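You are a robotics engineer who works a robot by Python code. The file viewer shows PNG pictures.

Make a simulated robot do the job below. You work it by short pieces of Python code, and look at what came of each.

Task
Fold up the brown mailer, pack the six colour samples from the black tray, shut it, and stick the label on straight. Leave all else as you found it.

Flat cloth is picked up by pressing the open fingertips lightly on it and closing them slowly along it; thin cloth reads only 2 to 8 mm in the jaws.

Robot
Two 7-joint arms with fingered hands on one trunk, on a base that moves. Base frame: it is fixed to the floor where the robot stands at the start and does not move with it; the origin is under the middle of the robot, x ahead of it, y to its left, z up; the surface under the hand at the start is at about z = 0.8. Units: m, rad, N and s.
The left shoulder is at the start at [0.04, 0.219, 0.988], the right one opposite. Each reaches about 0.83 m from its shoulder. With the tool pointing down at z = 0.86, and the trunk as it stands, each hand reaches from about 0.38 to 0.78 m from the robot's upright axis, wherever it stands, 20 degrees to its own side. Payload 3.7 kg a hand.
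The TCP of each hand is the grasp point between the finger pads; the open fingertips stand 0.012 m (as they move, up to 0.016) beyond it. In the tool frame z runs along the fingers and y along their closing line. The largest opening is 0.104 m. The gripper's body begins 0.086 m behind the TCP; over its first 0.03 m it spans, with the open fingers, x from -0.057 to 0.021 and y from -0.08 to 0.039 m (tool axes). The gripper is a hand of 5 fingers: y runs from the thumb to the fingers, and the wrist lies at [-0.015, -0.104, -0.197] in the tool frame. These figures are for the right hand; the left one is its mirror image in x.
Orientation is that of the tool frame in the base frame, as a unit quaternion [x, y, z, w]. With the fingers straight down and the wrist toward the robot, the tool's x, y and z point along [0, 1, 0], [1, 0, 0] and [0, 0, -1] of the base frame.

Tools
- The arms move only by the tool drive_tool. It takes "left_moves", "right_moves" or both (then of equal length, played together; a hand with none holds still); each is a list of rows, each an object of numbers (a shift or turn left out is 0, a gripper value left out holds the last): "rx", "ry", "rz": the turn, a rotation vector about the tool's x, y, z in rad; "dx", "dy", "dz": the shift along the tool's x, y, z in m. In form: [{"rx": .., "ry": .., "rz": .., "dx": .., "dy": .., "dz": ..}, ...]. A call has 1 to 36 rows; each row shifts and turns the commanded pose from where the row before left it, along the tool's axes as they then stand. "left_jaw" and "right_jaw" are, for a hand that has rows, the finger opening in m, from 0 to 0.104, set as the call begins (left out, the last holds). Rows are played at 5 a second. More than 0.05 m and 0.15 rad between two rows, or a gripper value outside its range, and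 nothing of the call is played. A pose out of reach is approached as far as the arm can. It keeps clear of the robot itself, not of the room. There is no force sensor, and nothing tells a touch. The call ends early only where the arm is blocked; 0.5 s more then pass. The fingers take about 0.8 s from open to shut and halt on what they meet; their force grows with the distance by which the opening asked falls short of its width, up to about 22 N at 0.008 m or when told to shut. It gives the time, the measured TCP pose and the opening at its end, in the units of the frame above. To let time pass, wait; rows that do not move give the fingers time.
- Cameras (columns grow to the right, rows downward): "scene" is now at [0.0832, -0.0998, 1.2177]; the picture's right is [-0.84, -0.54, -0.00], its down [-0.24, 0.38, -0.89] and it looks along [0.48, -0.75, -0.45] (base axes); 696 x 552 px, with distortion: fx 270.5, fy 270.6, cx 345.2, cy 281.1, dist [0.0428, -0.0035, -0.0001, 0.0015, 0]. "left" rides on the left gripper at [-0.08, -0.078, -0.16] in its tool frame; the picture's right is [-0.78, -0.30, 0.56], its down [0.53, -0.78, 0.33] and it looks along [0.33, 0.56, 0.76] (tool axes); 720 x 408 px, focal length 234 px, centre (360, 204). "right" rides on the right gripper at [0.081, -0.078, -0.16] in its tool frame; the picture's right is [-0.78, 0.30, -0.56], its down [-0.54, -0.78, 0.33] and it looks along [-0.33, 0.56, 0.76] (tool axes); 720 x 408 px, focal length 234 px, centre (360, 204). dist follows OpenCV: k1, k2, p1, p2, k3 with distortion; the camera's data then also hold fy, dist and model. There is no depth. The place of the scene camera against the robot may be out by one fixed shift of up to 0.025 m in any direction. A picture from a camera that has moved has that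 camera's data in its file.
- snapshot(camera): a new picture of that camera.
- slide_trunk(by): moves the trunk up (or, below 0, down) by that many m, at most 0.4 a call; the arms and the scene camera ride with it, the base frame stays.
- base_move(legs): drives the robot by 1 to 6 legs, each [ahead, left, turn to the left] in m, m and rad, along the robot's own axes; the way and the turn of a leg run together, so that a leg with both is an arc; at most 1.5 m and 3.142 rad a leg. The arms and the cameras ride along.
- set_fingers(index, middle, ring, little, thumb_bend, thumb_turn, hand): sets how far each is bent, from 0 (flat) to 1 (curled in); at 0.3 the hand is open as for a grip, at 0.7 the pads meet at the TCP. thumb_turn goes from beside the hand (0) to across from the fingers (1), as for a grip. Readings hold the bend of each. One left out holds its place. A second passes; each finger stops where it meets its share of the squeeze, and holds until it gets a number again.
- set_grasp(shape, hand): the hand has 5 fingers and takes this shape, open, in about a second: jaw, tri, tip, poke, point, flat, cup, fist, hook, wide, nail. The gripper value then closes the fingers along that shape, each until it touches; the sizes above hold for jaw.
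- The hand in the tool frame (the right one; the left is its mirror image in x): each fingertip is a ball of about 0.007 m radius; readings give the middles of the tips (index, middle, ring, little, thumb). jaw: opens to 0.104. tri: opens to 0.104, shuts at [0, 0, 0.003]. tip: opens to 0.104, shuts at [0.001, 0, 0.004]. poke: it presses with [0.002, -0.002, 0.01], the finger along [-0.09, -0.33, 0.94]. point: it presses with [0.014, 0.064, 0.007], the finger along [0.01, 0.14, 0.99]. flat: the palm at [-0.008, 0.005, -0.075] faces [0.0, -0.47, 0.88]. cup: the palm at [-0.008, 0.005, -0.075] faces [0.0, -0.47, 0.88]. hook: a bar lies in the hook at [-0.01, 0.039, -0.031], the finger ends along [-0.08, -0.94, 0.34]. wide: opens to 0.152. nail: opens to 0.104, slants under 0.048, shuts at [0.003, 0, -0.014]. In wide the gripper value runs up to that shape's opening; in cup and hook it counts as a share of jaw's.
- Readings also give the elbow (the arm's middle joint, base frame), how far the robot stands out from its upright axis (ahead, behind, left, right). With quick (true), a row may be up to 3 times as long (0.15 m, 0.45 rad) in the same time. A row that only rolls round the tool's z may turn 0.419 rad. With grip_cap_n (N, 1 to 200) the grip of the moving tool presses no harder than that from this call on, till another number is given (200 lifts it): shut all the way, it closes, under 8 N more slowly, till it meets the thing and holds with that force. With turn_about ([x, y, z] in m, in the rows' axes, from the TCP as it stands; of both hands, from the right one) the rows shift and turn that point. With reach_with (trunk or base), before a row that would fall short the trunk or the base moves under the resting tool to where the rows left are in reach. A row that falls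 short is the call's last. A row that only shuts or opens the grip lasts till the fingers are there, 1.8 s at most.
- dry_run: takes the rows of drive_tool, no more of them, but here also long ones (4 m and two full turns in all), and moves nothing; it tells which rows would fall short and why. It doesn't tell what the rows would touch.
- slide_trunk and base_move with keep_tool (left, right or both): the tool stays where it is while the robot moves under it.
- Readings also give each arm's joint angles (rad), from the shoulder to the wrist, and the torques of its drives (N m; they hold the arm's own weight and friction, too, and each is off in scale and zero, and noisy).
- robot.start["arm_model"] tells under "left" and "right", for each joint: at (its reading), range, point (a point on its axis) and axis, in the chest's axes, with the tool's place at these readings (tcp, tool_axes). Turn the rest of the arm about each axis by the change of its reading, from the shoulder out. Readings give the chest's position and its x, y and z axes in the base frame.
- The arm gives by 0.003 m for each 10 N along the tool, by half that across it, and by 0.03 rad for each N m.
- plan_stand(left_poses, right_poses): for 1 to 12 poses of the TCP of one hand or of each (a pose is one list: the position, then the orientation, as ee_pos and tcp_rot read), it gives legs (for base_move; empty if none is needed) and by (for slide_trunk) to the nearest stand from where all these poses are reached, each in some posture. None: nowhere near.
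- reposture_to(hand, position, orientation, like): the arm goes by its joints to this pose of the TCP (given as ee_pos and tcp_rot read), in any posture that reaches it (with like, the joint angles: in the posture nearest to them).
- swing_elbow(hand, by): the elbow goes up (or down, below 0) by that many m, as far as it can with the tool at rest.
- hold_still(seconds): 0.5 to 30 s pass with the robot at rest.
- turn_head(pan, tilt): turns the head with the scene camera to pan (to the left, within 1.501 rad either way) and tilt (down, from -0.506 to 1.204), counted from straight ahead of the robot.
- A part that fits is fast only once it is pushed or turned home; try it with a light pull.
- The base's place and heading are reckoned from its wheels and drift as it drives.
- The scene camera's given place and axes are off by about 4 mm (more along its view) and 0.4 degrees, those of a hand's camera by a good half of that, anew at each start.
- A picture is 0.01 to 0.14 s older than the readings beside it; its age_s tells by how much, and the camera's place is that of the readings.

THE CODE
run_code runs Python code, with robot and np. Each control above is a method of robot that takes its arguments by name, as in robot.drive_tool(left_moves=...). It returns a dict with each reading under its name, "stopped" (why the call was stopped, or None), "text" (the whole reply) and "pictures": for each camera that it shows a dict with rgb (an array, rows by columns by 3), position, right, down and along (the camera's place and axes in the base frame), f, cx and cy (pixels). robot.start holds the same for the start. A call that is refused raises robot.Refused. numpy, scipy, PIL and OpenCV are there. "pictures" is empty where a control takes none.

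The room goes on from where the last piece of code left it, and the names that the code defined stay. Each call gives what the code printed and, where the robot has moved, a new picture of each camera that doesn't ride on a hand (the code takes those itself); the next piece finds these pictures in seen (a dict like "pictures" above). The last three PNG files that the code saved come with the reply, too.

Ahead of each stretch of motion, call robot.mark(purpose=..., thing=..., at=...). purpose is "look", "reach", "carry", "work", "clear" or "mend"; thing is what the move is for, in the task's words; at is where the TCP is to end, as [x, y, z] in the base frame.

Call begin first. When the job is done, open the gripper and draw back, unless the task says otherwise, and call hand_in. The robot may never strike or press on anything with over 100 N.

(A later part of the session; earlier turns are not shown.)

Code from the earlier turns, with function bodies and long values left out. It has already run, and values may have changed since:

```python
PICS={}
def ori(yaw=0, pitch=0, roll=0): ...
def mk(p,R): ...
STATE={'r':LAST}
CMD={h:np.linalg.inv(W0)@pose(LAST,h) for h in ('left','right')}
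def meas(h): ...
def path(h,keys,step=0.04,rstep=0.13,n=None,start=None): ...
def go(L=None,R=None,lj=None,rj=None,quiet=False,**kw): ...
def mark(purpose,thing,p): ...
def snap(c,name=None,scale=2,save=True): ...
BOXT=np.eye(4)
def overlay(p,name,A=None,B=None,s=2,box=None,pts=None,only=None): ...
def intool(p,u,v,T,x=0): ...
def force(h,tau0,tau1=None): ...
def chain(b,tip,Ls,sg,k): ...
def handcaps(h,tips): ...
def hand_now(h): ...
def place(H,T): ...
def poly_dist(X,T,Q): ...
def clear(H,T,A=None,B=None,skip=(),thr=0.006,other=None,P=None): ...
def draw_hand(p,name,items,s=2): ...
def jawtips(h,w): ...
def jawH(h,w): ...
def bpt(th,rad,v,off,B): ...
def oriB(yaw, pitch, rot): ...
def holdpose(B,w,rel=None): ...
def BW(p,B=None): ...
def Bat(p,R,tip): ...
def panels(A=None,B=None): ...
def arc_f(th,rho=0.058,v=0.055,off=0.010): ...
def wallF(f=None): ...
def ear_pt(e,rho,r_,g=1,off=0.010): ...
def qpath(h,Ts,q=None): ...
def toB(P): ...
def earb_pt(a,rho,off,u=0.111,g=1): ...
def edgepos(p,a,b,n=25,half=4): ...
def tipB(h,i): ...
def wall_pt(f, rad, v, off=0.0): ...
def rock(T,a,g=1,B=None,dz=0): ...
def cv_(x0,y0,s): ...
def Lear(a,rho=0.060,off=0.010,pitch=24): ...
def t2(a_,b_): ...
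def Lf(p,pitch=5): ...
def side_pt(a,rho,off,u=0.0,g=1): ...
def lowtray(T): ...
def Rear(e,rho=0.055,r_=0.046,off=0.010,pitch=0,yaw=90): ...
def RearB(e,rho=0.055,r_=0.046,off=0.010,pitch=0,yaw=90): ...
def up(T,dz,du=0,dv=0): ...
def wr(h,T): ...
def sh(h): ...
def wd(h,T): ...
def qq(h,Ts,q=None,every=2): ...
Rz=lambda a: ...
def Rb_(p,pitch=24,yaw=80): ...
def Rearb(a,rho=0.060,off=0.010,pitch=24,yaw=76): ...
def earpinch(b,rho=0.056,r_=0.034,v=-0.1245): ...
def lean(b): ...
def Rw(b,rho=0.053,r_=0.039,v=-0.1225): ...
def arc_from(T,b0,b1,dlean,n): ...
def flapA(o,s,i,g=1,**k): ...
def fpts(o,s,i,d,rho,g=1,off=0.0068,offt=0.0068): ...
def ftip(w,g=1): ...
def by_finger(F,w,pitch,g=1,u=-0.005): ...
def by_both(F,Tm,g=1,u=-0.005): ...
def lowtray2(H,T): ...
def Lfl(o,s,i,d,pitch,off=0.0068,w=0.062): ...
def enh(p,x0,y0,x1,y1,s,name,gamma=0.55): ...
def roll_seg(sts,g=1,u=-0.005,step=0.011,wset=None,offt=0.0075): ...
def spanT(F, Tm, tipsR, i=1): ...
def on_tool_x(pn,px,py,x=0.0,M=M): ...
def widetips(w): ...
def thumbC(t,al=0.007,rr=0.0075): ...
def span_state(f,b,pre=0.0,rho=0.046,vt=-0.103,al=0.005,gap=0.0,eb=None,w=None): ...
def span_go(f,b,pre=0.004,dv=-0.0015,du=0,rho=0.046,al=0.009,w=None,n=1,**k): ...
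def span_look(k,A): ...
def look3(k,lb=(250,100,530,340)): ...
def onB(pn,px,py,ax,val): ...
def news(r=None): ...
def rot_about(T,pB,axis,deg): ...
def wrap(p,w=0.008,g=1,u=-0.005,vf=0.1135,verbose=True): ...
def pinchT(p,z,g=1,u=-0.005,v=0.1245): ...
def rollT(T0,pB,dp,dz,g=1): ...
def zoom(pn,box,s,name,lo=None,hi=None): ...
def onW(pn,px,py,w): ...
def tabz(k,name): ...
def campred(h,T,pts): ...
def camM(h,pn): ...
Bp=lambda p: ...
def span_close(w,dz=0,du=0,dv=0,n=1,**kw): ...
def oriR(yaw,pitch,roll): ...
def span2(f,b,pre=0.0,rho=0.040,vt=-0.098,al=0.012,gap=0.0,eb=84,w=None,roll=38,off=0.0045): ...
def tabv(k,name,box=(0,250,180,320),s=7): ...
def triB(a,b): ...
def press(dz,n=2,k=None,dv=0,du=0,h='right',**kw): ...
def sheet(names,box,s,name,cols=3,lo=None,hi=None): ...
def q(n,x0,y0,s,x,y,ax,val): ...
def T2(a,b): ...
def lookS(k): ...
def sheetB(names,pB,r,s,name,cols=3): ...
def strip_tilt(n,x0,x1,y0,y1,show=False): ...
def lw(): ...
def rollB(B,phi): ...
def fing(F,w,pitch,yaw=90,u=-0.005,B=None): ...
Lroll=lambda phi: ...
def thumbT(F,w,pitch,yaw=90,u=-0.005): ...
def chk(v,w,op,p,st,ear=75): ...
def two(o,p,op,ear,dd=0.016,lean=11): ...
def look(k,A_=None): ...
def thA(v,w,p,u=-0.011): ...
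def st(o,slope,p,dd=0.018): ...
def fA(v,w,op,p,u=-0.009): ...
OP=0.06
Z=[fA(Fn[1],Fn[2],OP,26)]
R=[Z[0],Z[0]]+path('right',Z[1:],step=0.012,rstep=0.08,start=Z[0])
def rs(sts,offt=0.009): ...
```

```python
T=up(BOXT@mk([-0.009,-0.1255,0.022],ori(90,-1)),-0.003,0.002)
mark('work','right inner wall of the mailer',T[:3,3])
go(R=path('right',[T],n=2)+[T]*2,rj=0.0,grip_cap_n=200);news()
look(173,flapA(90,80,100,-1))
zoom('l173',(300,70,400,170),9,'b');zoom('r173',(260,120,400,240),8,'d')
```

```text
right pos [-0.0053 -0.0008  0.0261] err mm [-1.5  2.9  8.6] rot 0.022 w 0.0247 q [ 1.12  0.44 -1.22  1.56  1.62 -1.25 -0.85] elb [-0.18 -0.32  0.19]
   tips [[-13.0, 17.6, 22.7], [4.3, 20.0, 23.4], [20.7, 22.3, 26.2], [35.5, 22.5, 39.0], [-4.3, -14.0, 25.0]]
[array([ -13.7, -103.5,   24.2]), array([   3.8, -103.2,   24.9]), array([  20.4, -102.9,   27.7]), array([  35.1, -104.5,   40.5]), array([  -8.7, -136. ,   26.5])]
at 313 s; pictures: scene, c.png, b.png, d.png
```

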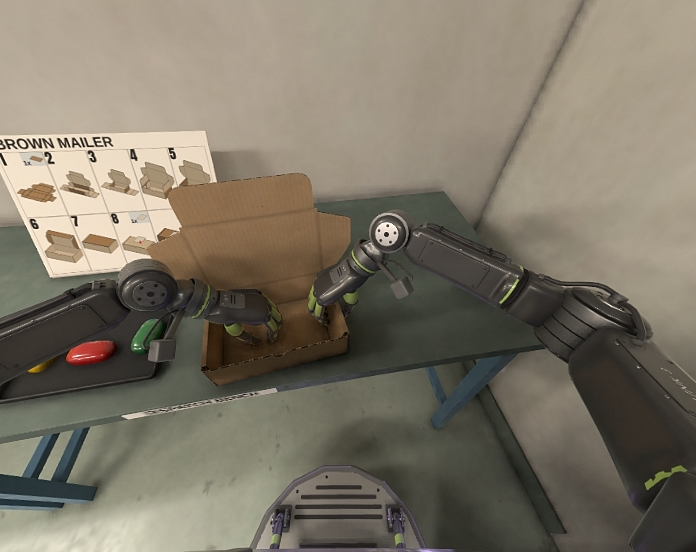

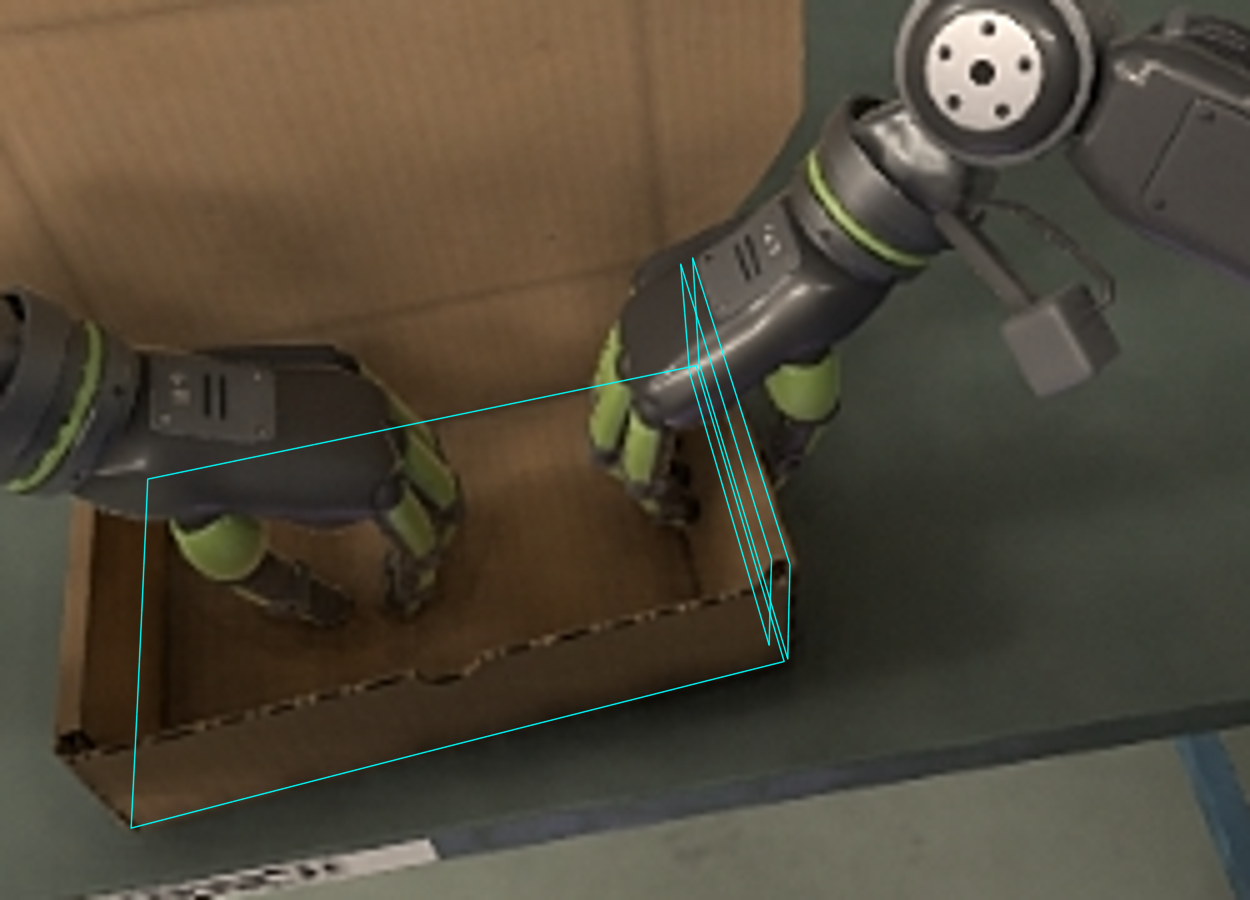

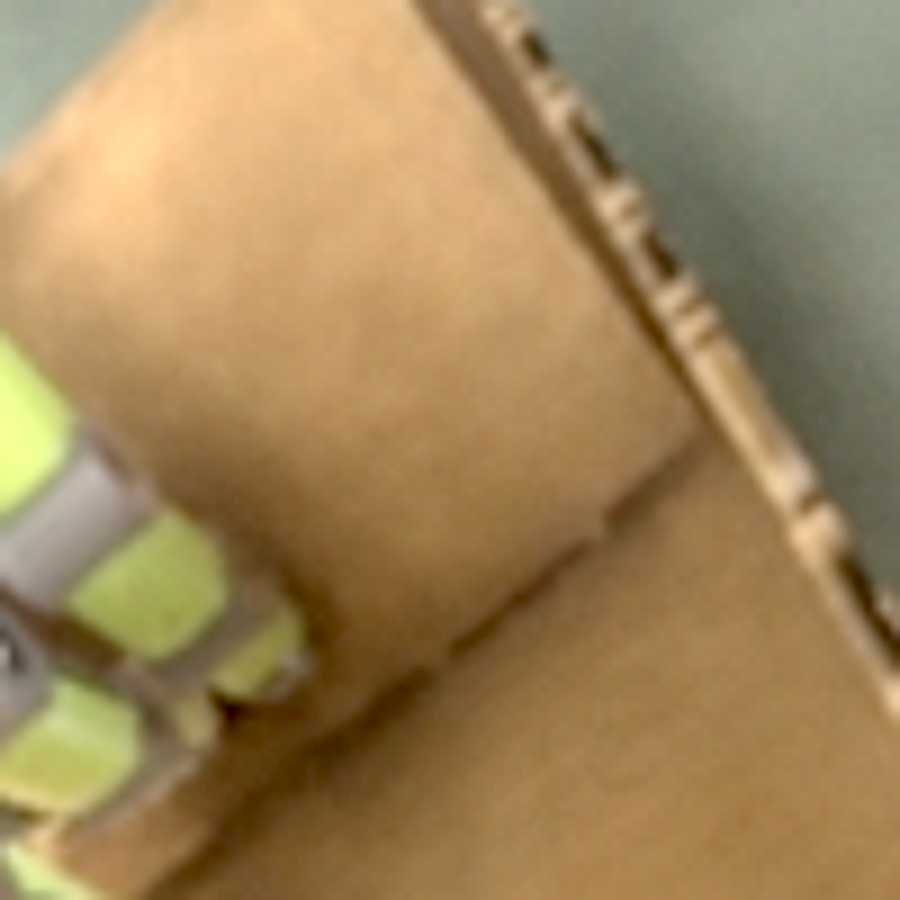

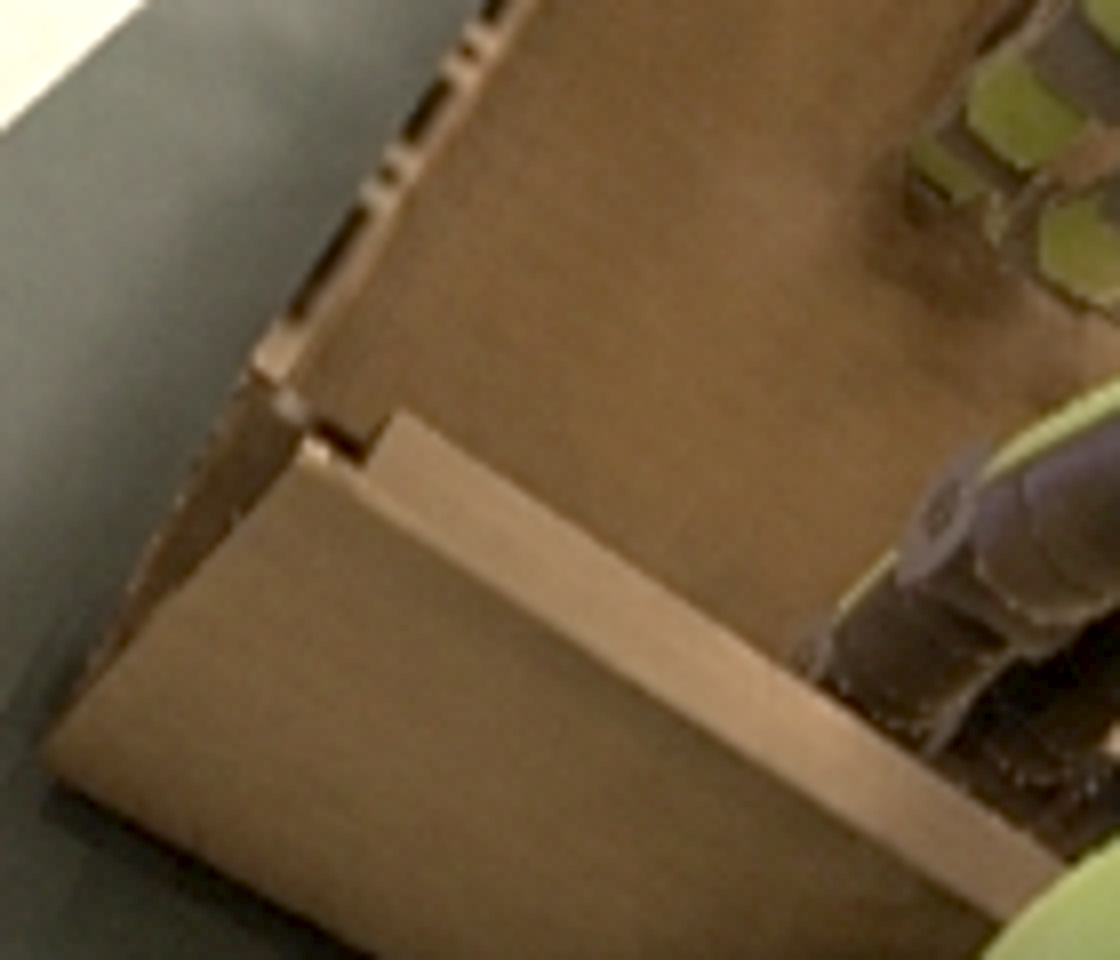

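```python
import inspect
snap('right','r174',save=False);snap('left','l174',save=False);snap('scene','s174',save=False)
zoom('l174',(200,0,520,260),4,'a');zoom('r174',(140,100,500,400),3,'b');zoom('s174',(150,180,480,420),4,'c')
```

```text
at 313 s; pictures: a.png, b.png, c.png
```

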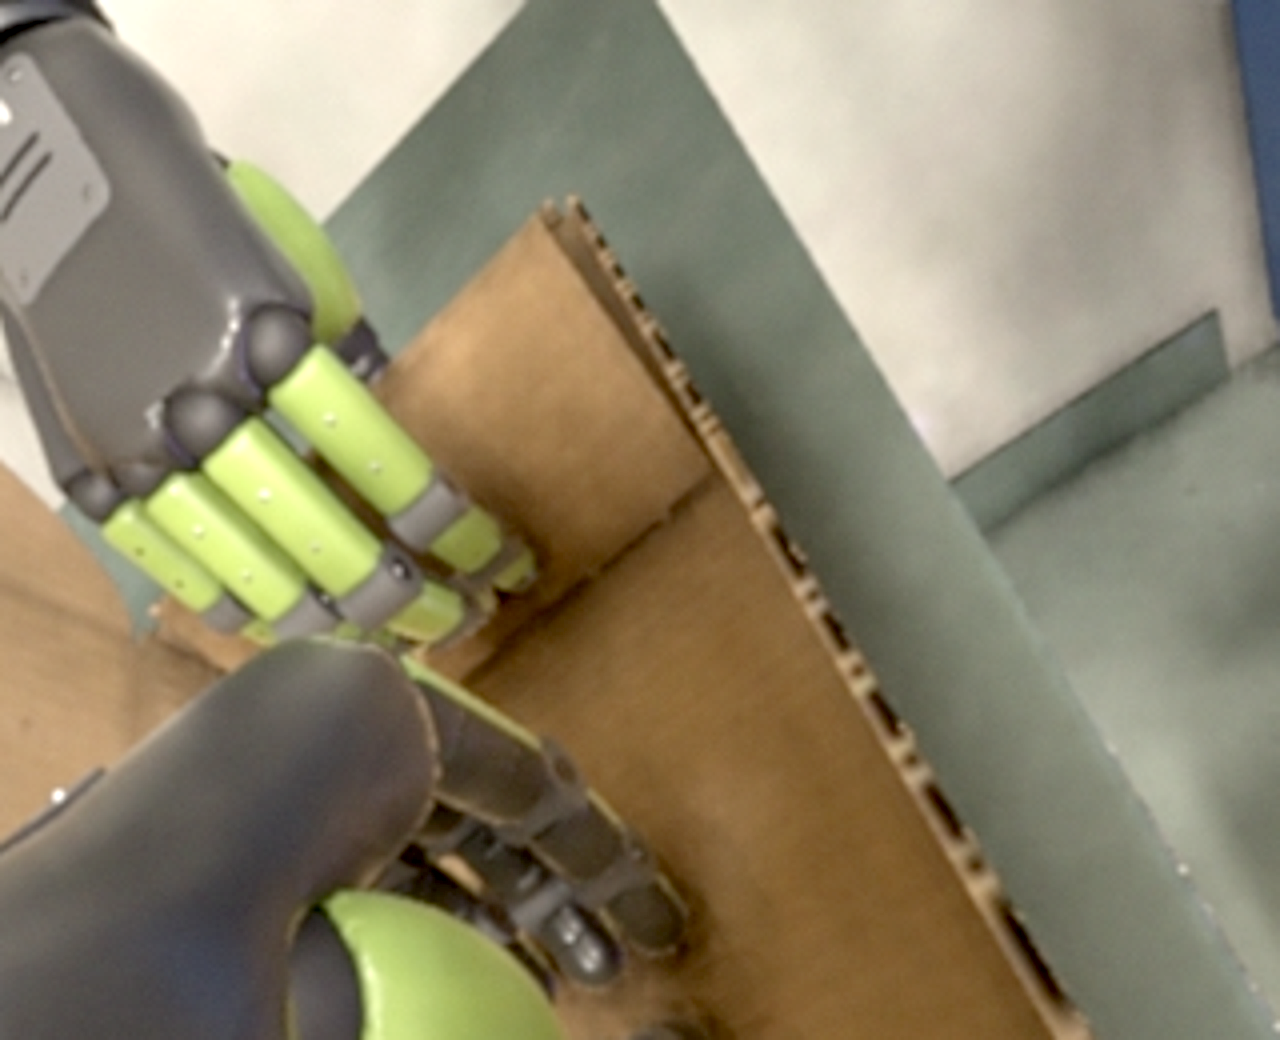

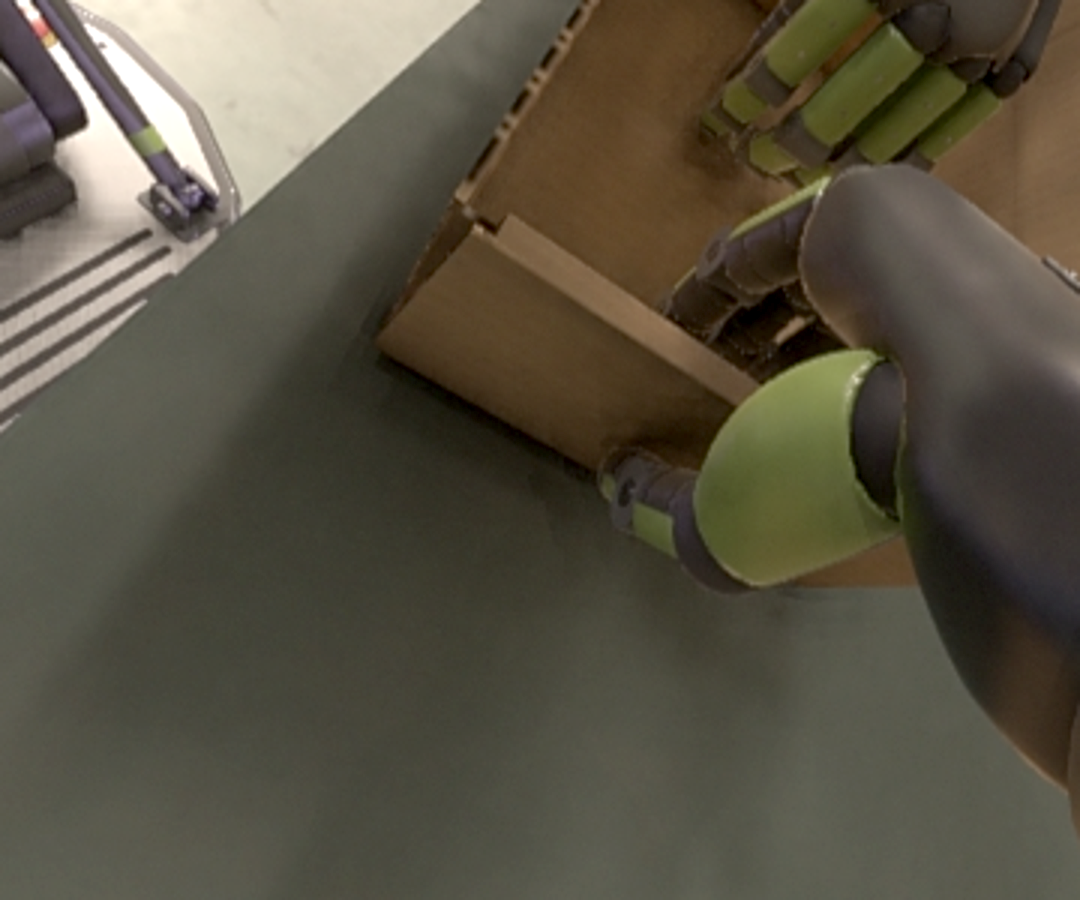

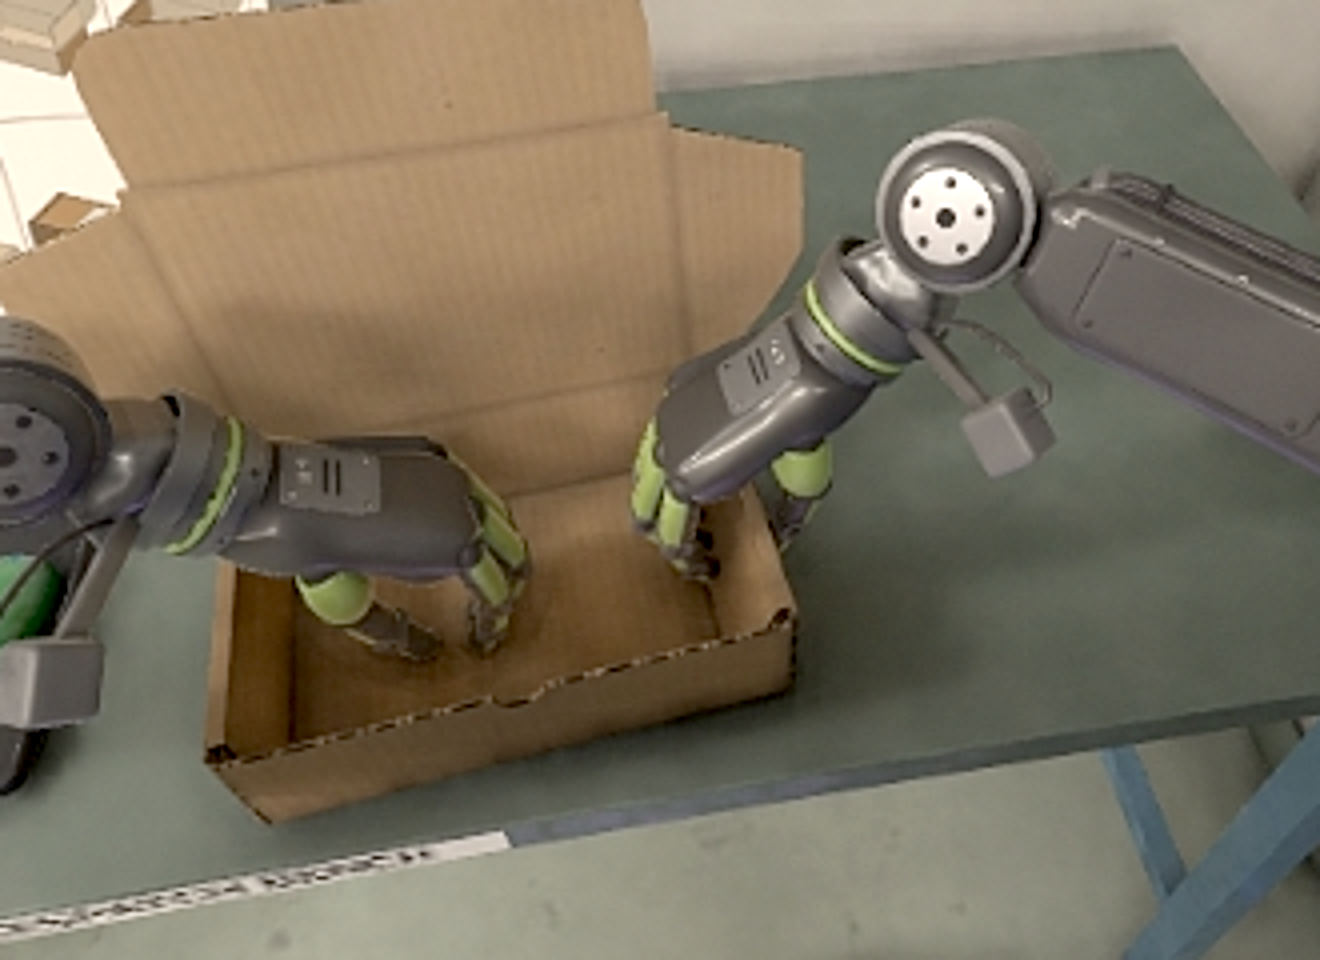

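```python
iB=np.linalg.inv(BOXT)
print(np.round(iB@CMD['right'],4));print(np.round(iB@meas('right'),4))
print([np.round(tipB('right',i)*1e3,1) for i in range(5)])
overlay(PICS['l174'],'a',A={'oR':90,'sR':90,'iR':82},s=8,box=(300,30,420,190),only=['base','oR','iR','sR','f'])
zoom('l174',(300,30,420,190),8,'b')
zoom('r174',(250,140,400,270),8,'c')
```

```text
[[-1.      0.     -0.     -0.007 ]
 [ 0.      0.9998 -0.0175 -0.1257]
 [ 0.     -0.0175 -0.9998  0.019 ]
 [ 0.      0.      0.      1.    ]]
[[-0.9999  0.0075  0.0121 -0.0081]
 [ 0.0075  1.     -0.0013 -0.1227]
 [-0.0121 -0.0012 -0.9999  0.0276]
 [ 0.      0.      0.      1.    ]]
[array([ -13.7, -103.5,   24.2]), array([   3.8, -103.2,   24.9]), array([  20.4, -102.9,   27.7]), array([  35.1, -104.5,   40.5]), array([  -8.7, -136. ,   26.5])]
at 313 s; pictures: a.png, b.png, c.png
```

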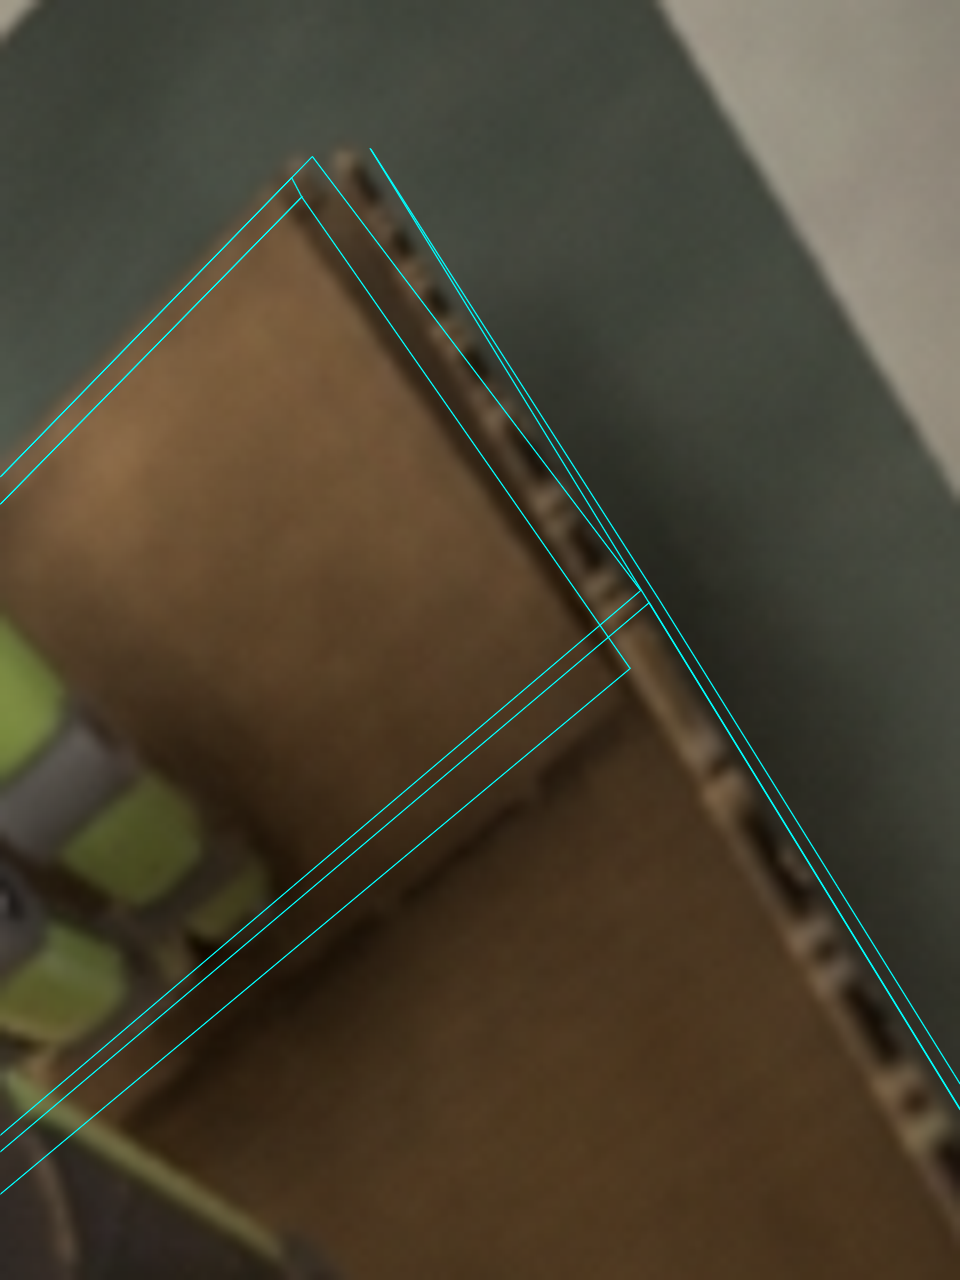

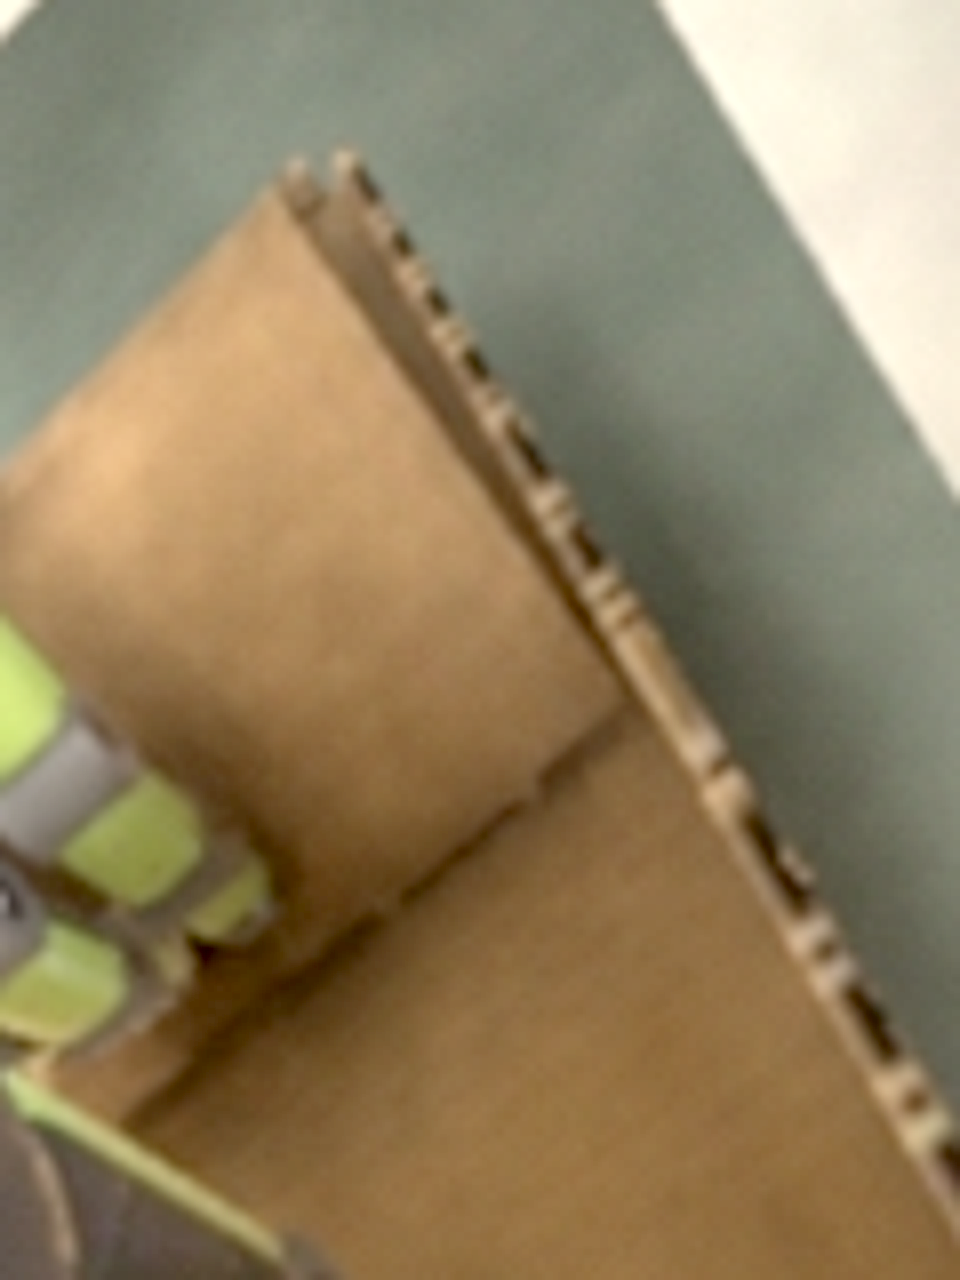

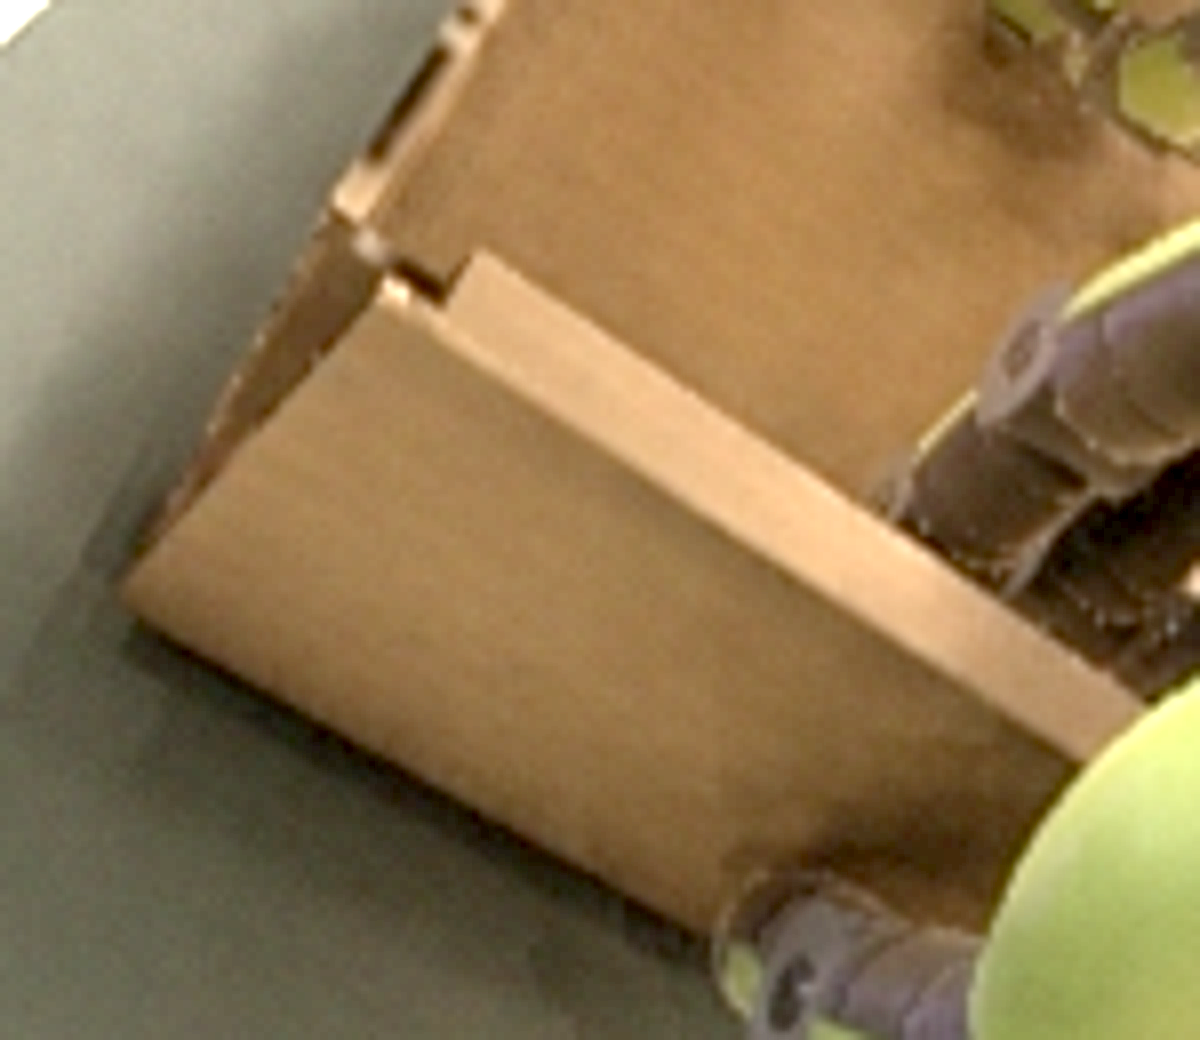

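```python
T=BOXT@mk([-0.007,-0.1255,0.0255],ori(90,-1))
mark('work','right inner wall of the mailer',T[:3,3])
go(R=path('right',[T],n=2),rj=0.029,quiet=True)
print(STATE['r']['right_gripper_width'],[np.round(tipB('right',i)*1e3,1) for i in (0,1,2,4)])
go(R=[T]*3,rj=0.0,grip_cap_n=200)
print(STATE['r']['text'][:300])
print(STATE['r']['right_gripper_width'],[np.round(tipB('right',i)*1e3,1) for i in (0,1,2,4)])
snap('right','r175',save=False);snap('left','l175',save=False)
zoom('l175',(300,30,420,190),6,'a');zoom('r175',(250,140,400,270),6,'b')
```

```text
0.03 [array([ -14.2, -101.9,   24.5]), array([   2.1, -101.9,   24.8]), array([  19. , -102.1,   27.9]), array([  -9.2, -139.8,   26.3])]
right pos [-0.0045 -0.0074  0.026 ] err mm [-0.7 -4.   2. ] rot 0.009 w 0.0196 q [ 1.12  0.44 -1.22  1.56  1.61 -1.27 -0.84] elb [-0.18 -0.32  0.19]
   tips [[-13.1, 9.8, 22.5], [4.2, 13.0, 22.1], [20.3, 14.9, 26.9], [35.4, 15.4, 37.7], [-4.7, -14.3, 24.8]]
clock: 314.9
left_ee_pos: [0.3919, -0.4087, 0.8164]
left_tcp_rot: [0.997, -0.062, 0.001, 0.037]
left_gripper_width: 0.0142
left_shape: jaw
left_bend: [0.65, 0.64, 0.65, 0.64, 0.65, 1.0]
left_fingertips: [[-0.0066, 0.0135, 0.0039], [0.0107, 0.0151, 0.0037], [0.0279, 0.0149, 0.0003], [0.0415, 0.017, -
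0.0196 [array([ -14.7, -111.3,   24. ]), array([   2.9, -110.2,   23.6]), array([  19.1, -110.2,   28.4]), array([  -9.2, -136.2,   26.3])]
at 315 s; pictures: scene, a.png, b.png
```

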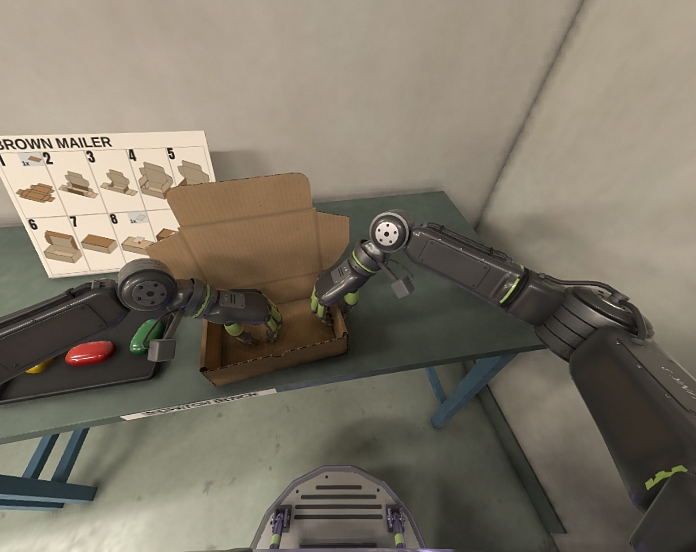

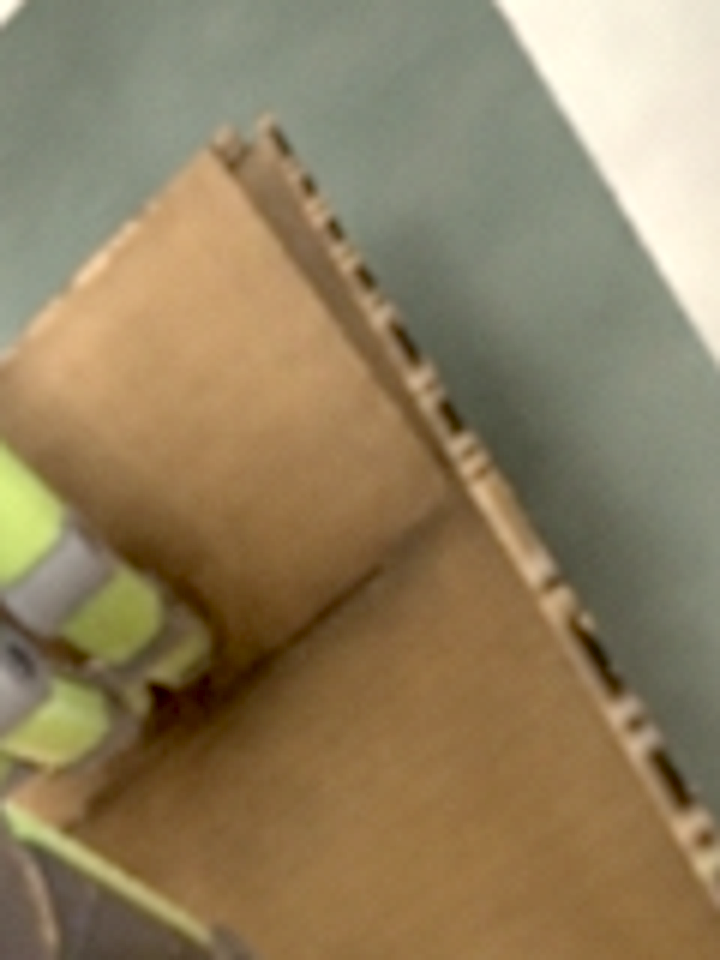

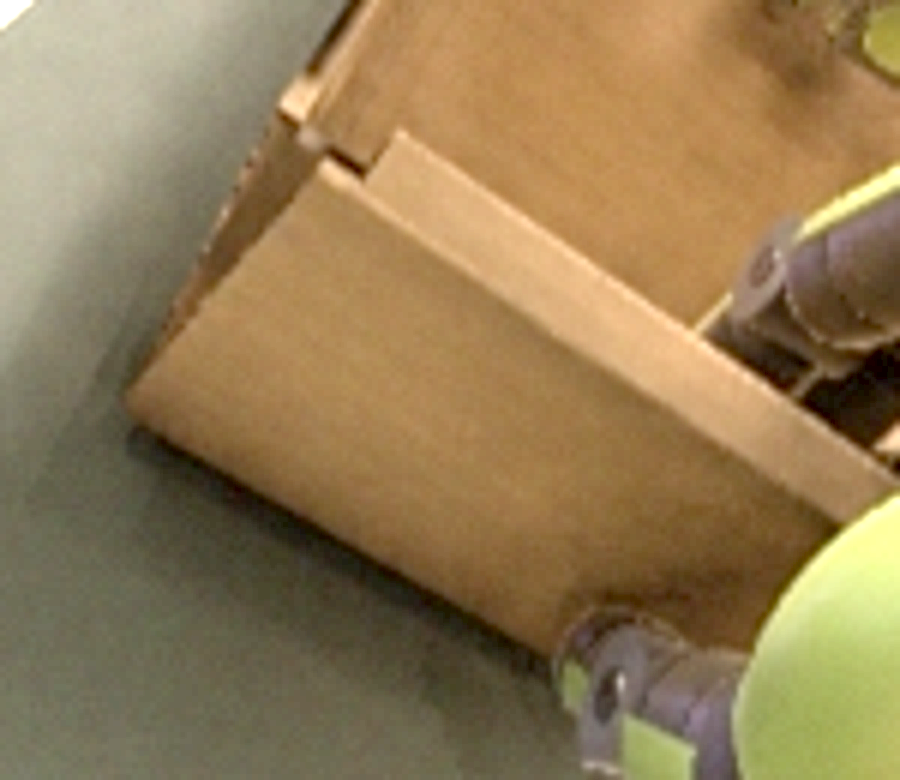

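```python
zoom('l175',(330,90,400,160),14,'a')
zoom('r175',(280,0,520,140),5,'b')
print([k for k in PICS.keys()][-40:])
```

```text
['s162', 'r163', 'l163', 's163', 's164a', 'r164', 'l164', 's164', 'r165', 'l165', 's165', 'r166', 'l166', 's166', 'r167', 'l167', 's167', 'r168', 'l168', 's168', 'r169', 'l169', 's169', 'r170', 'l170', 's170', 'r171', 'l171', 's171', 'r172', 'l172', 's172', 'r173', 'l173', 's173', 'r174', 'l174', 's174', 'r175', 'l175']
at 315 s; pictures: a.png, b.png
```

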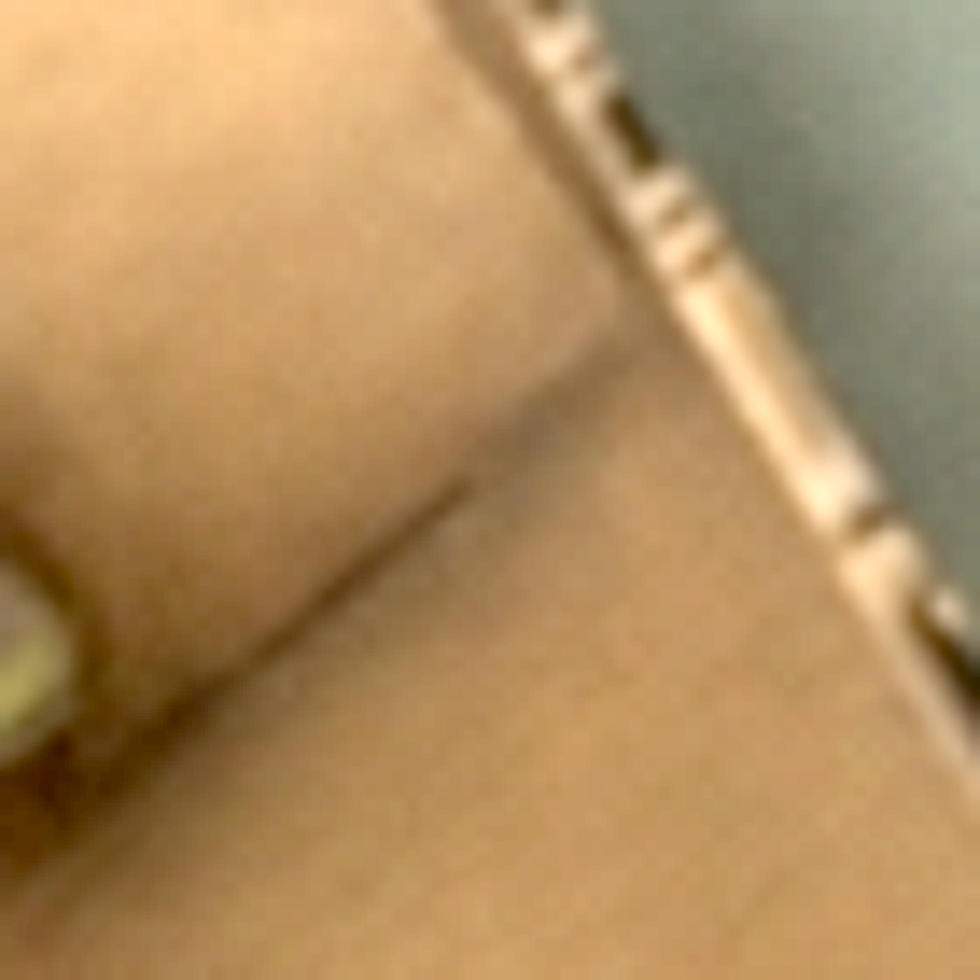

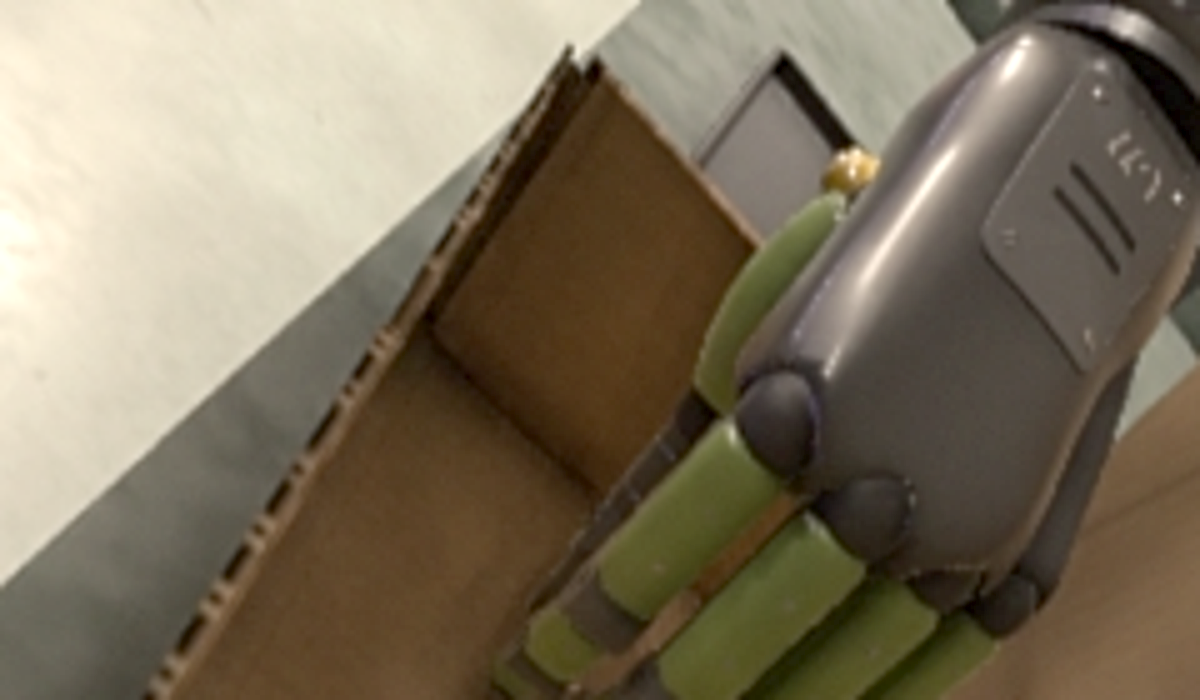

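```python
T2_=BOXT@mk([-0.007,-0.1265,0.017],ori(90,-1))
go(R=path('right',[T2_],n=2))
print([np.round(tipB('right',i)*1e3,1) for i in (0,1,2,4)])
snap('left','l176',save=False)
T3_=BOXT@mk([-0.007,-0.1255,0.024],ori(90,-1))
go(R=[T2_,T3_,T3_],rj=0.04)
print([np.round(tipB('right',i)*1e3,1) for i in (0,1,2,4)])
snap('right','r177',save=False);snap('left','l177',save=False)
zoom('l176',(300,30,420,190),6,'a');zoom('l177',(300,30,420,190),6,'b');zoom('r177',(250,140,400,270),6,'c')
```

```text
right pos [-0.0061 -0.0059  0.0232] err mm [-2.5 -1.5  7.7] rot 0.012 w 0.0145 q [ 1.13  0.44 -1.24  1.56  1.63 -1.25 -0.85] elb [-0.18 -0.32  0.2 ]
   tips [[-13.8, 7.7, 20.1], [3.3, 10.1, 20.2], [19.4, 13.3, 23.8], [34.0, 15.2, 34.5], [-5.1, -9.9, 22.3]]
[array([ -15.6, -113.2,   21.6]), array([   1.7, -112.9,   21.7]), array([  18. , -111.7,   25.3]), array([  -9. , -131.7,   23.8])]
right pos [-0.0065 -0.0031  0.025 ] err mm [-2.7  0.3  2.5] rot 0.006 w 0.0408 q [ 1.13  0.44 -1.24  1.57  1.63 -1.25 -0.84] elb [-0.18 -0.32  0.2 ]
   tips [[-15.4, 22.6, 21.1], [2.1, 24.7, 20.1], [18.1, 28.2, 24.4], [32.1, 30.5, 36.0], [-3.4, -30.7, 21.7]]
[array([-15.4, -98.2,  22.6]), array([  2.2, -98.2,  21.6]), array([ 18.6, -96.7,  25.9]), array([  -9.8, -152.6,   23.2])]
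at 319 s; pictures: scene, a.png, b.png, c.png
```

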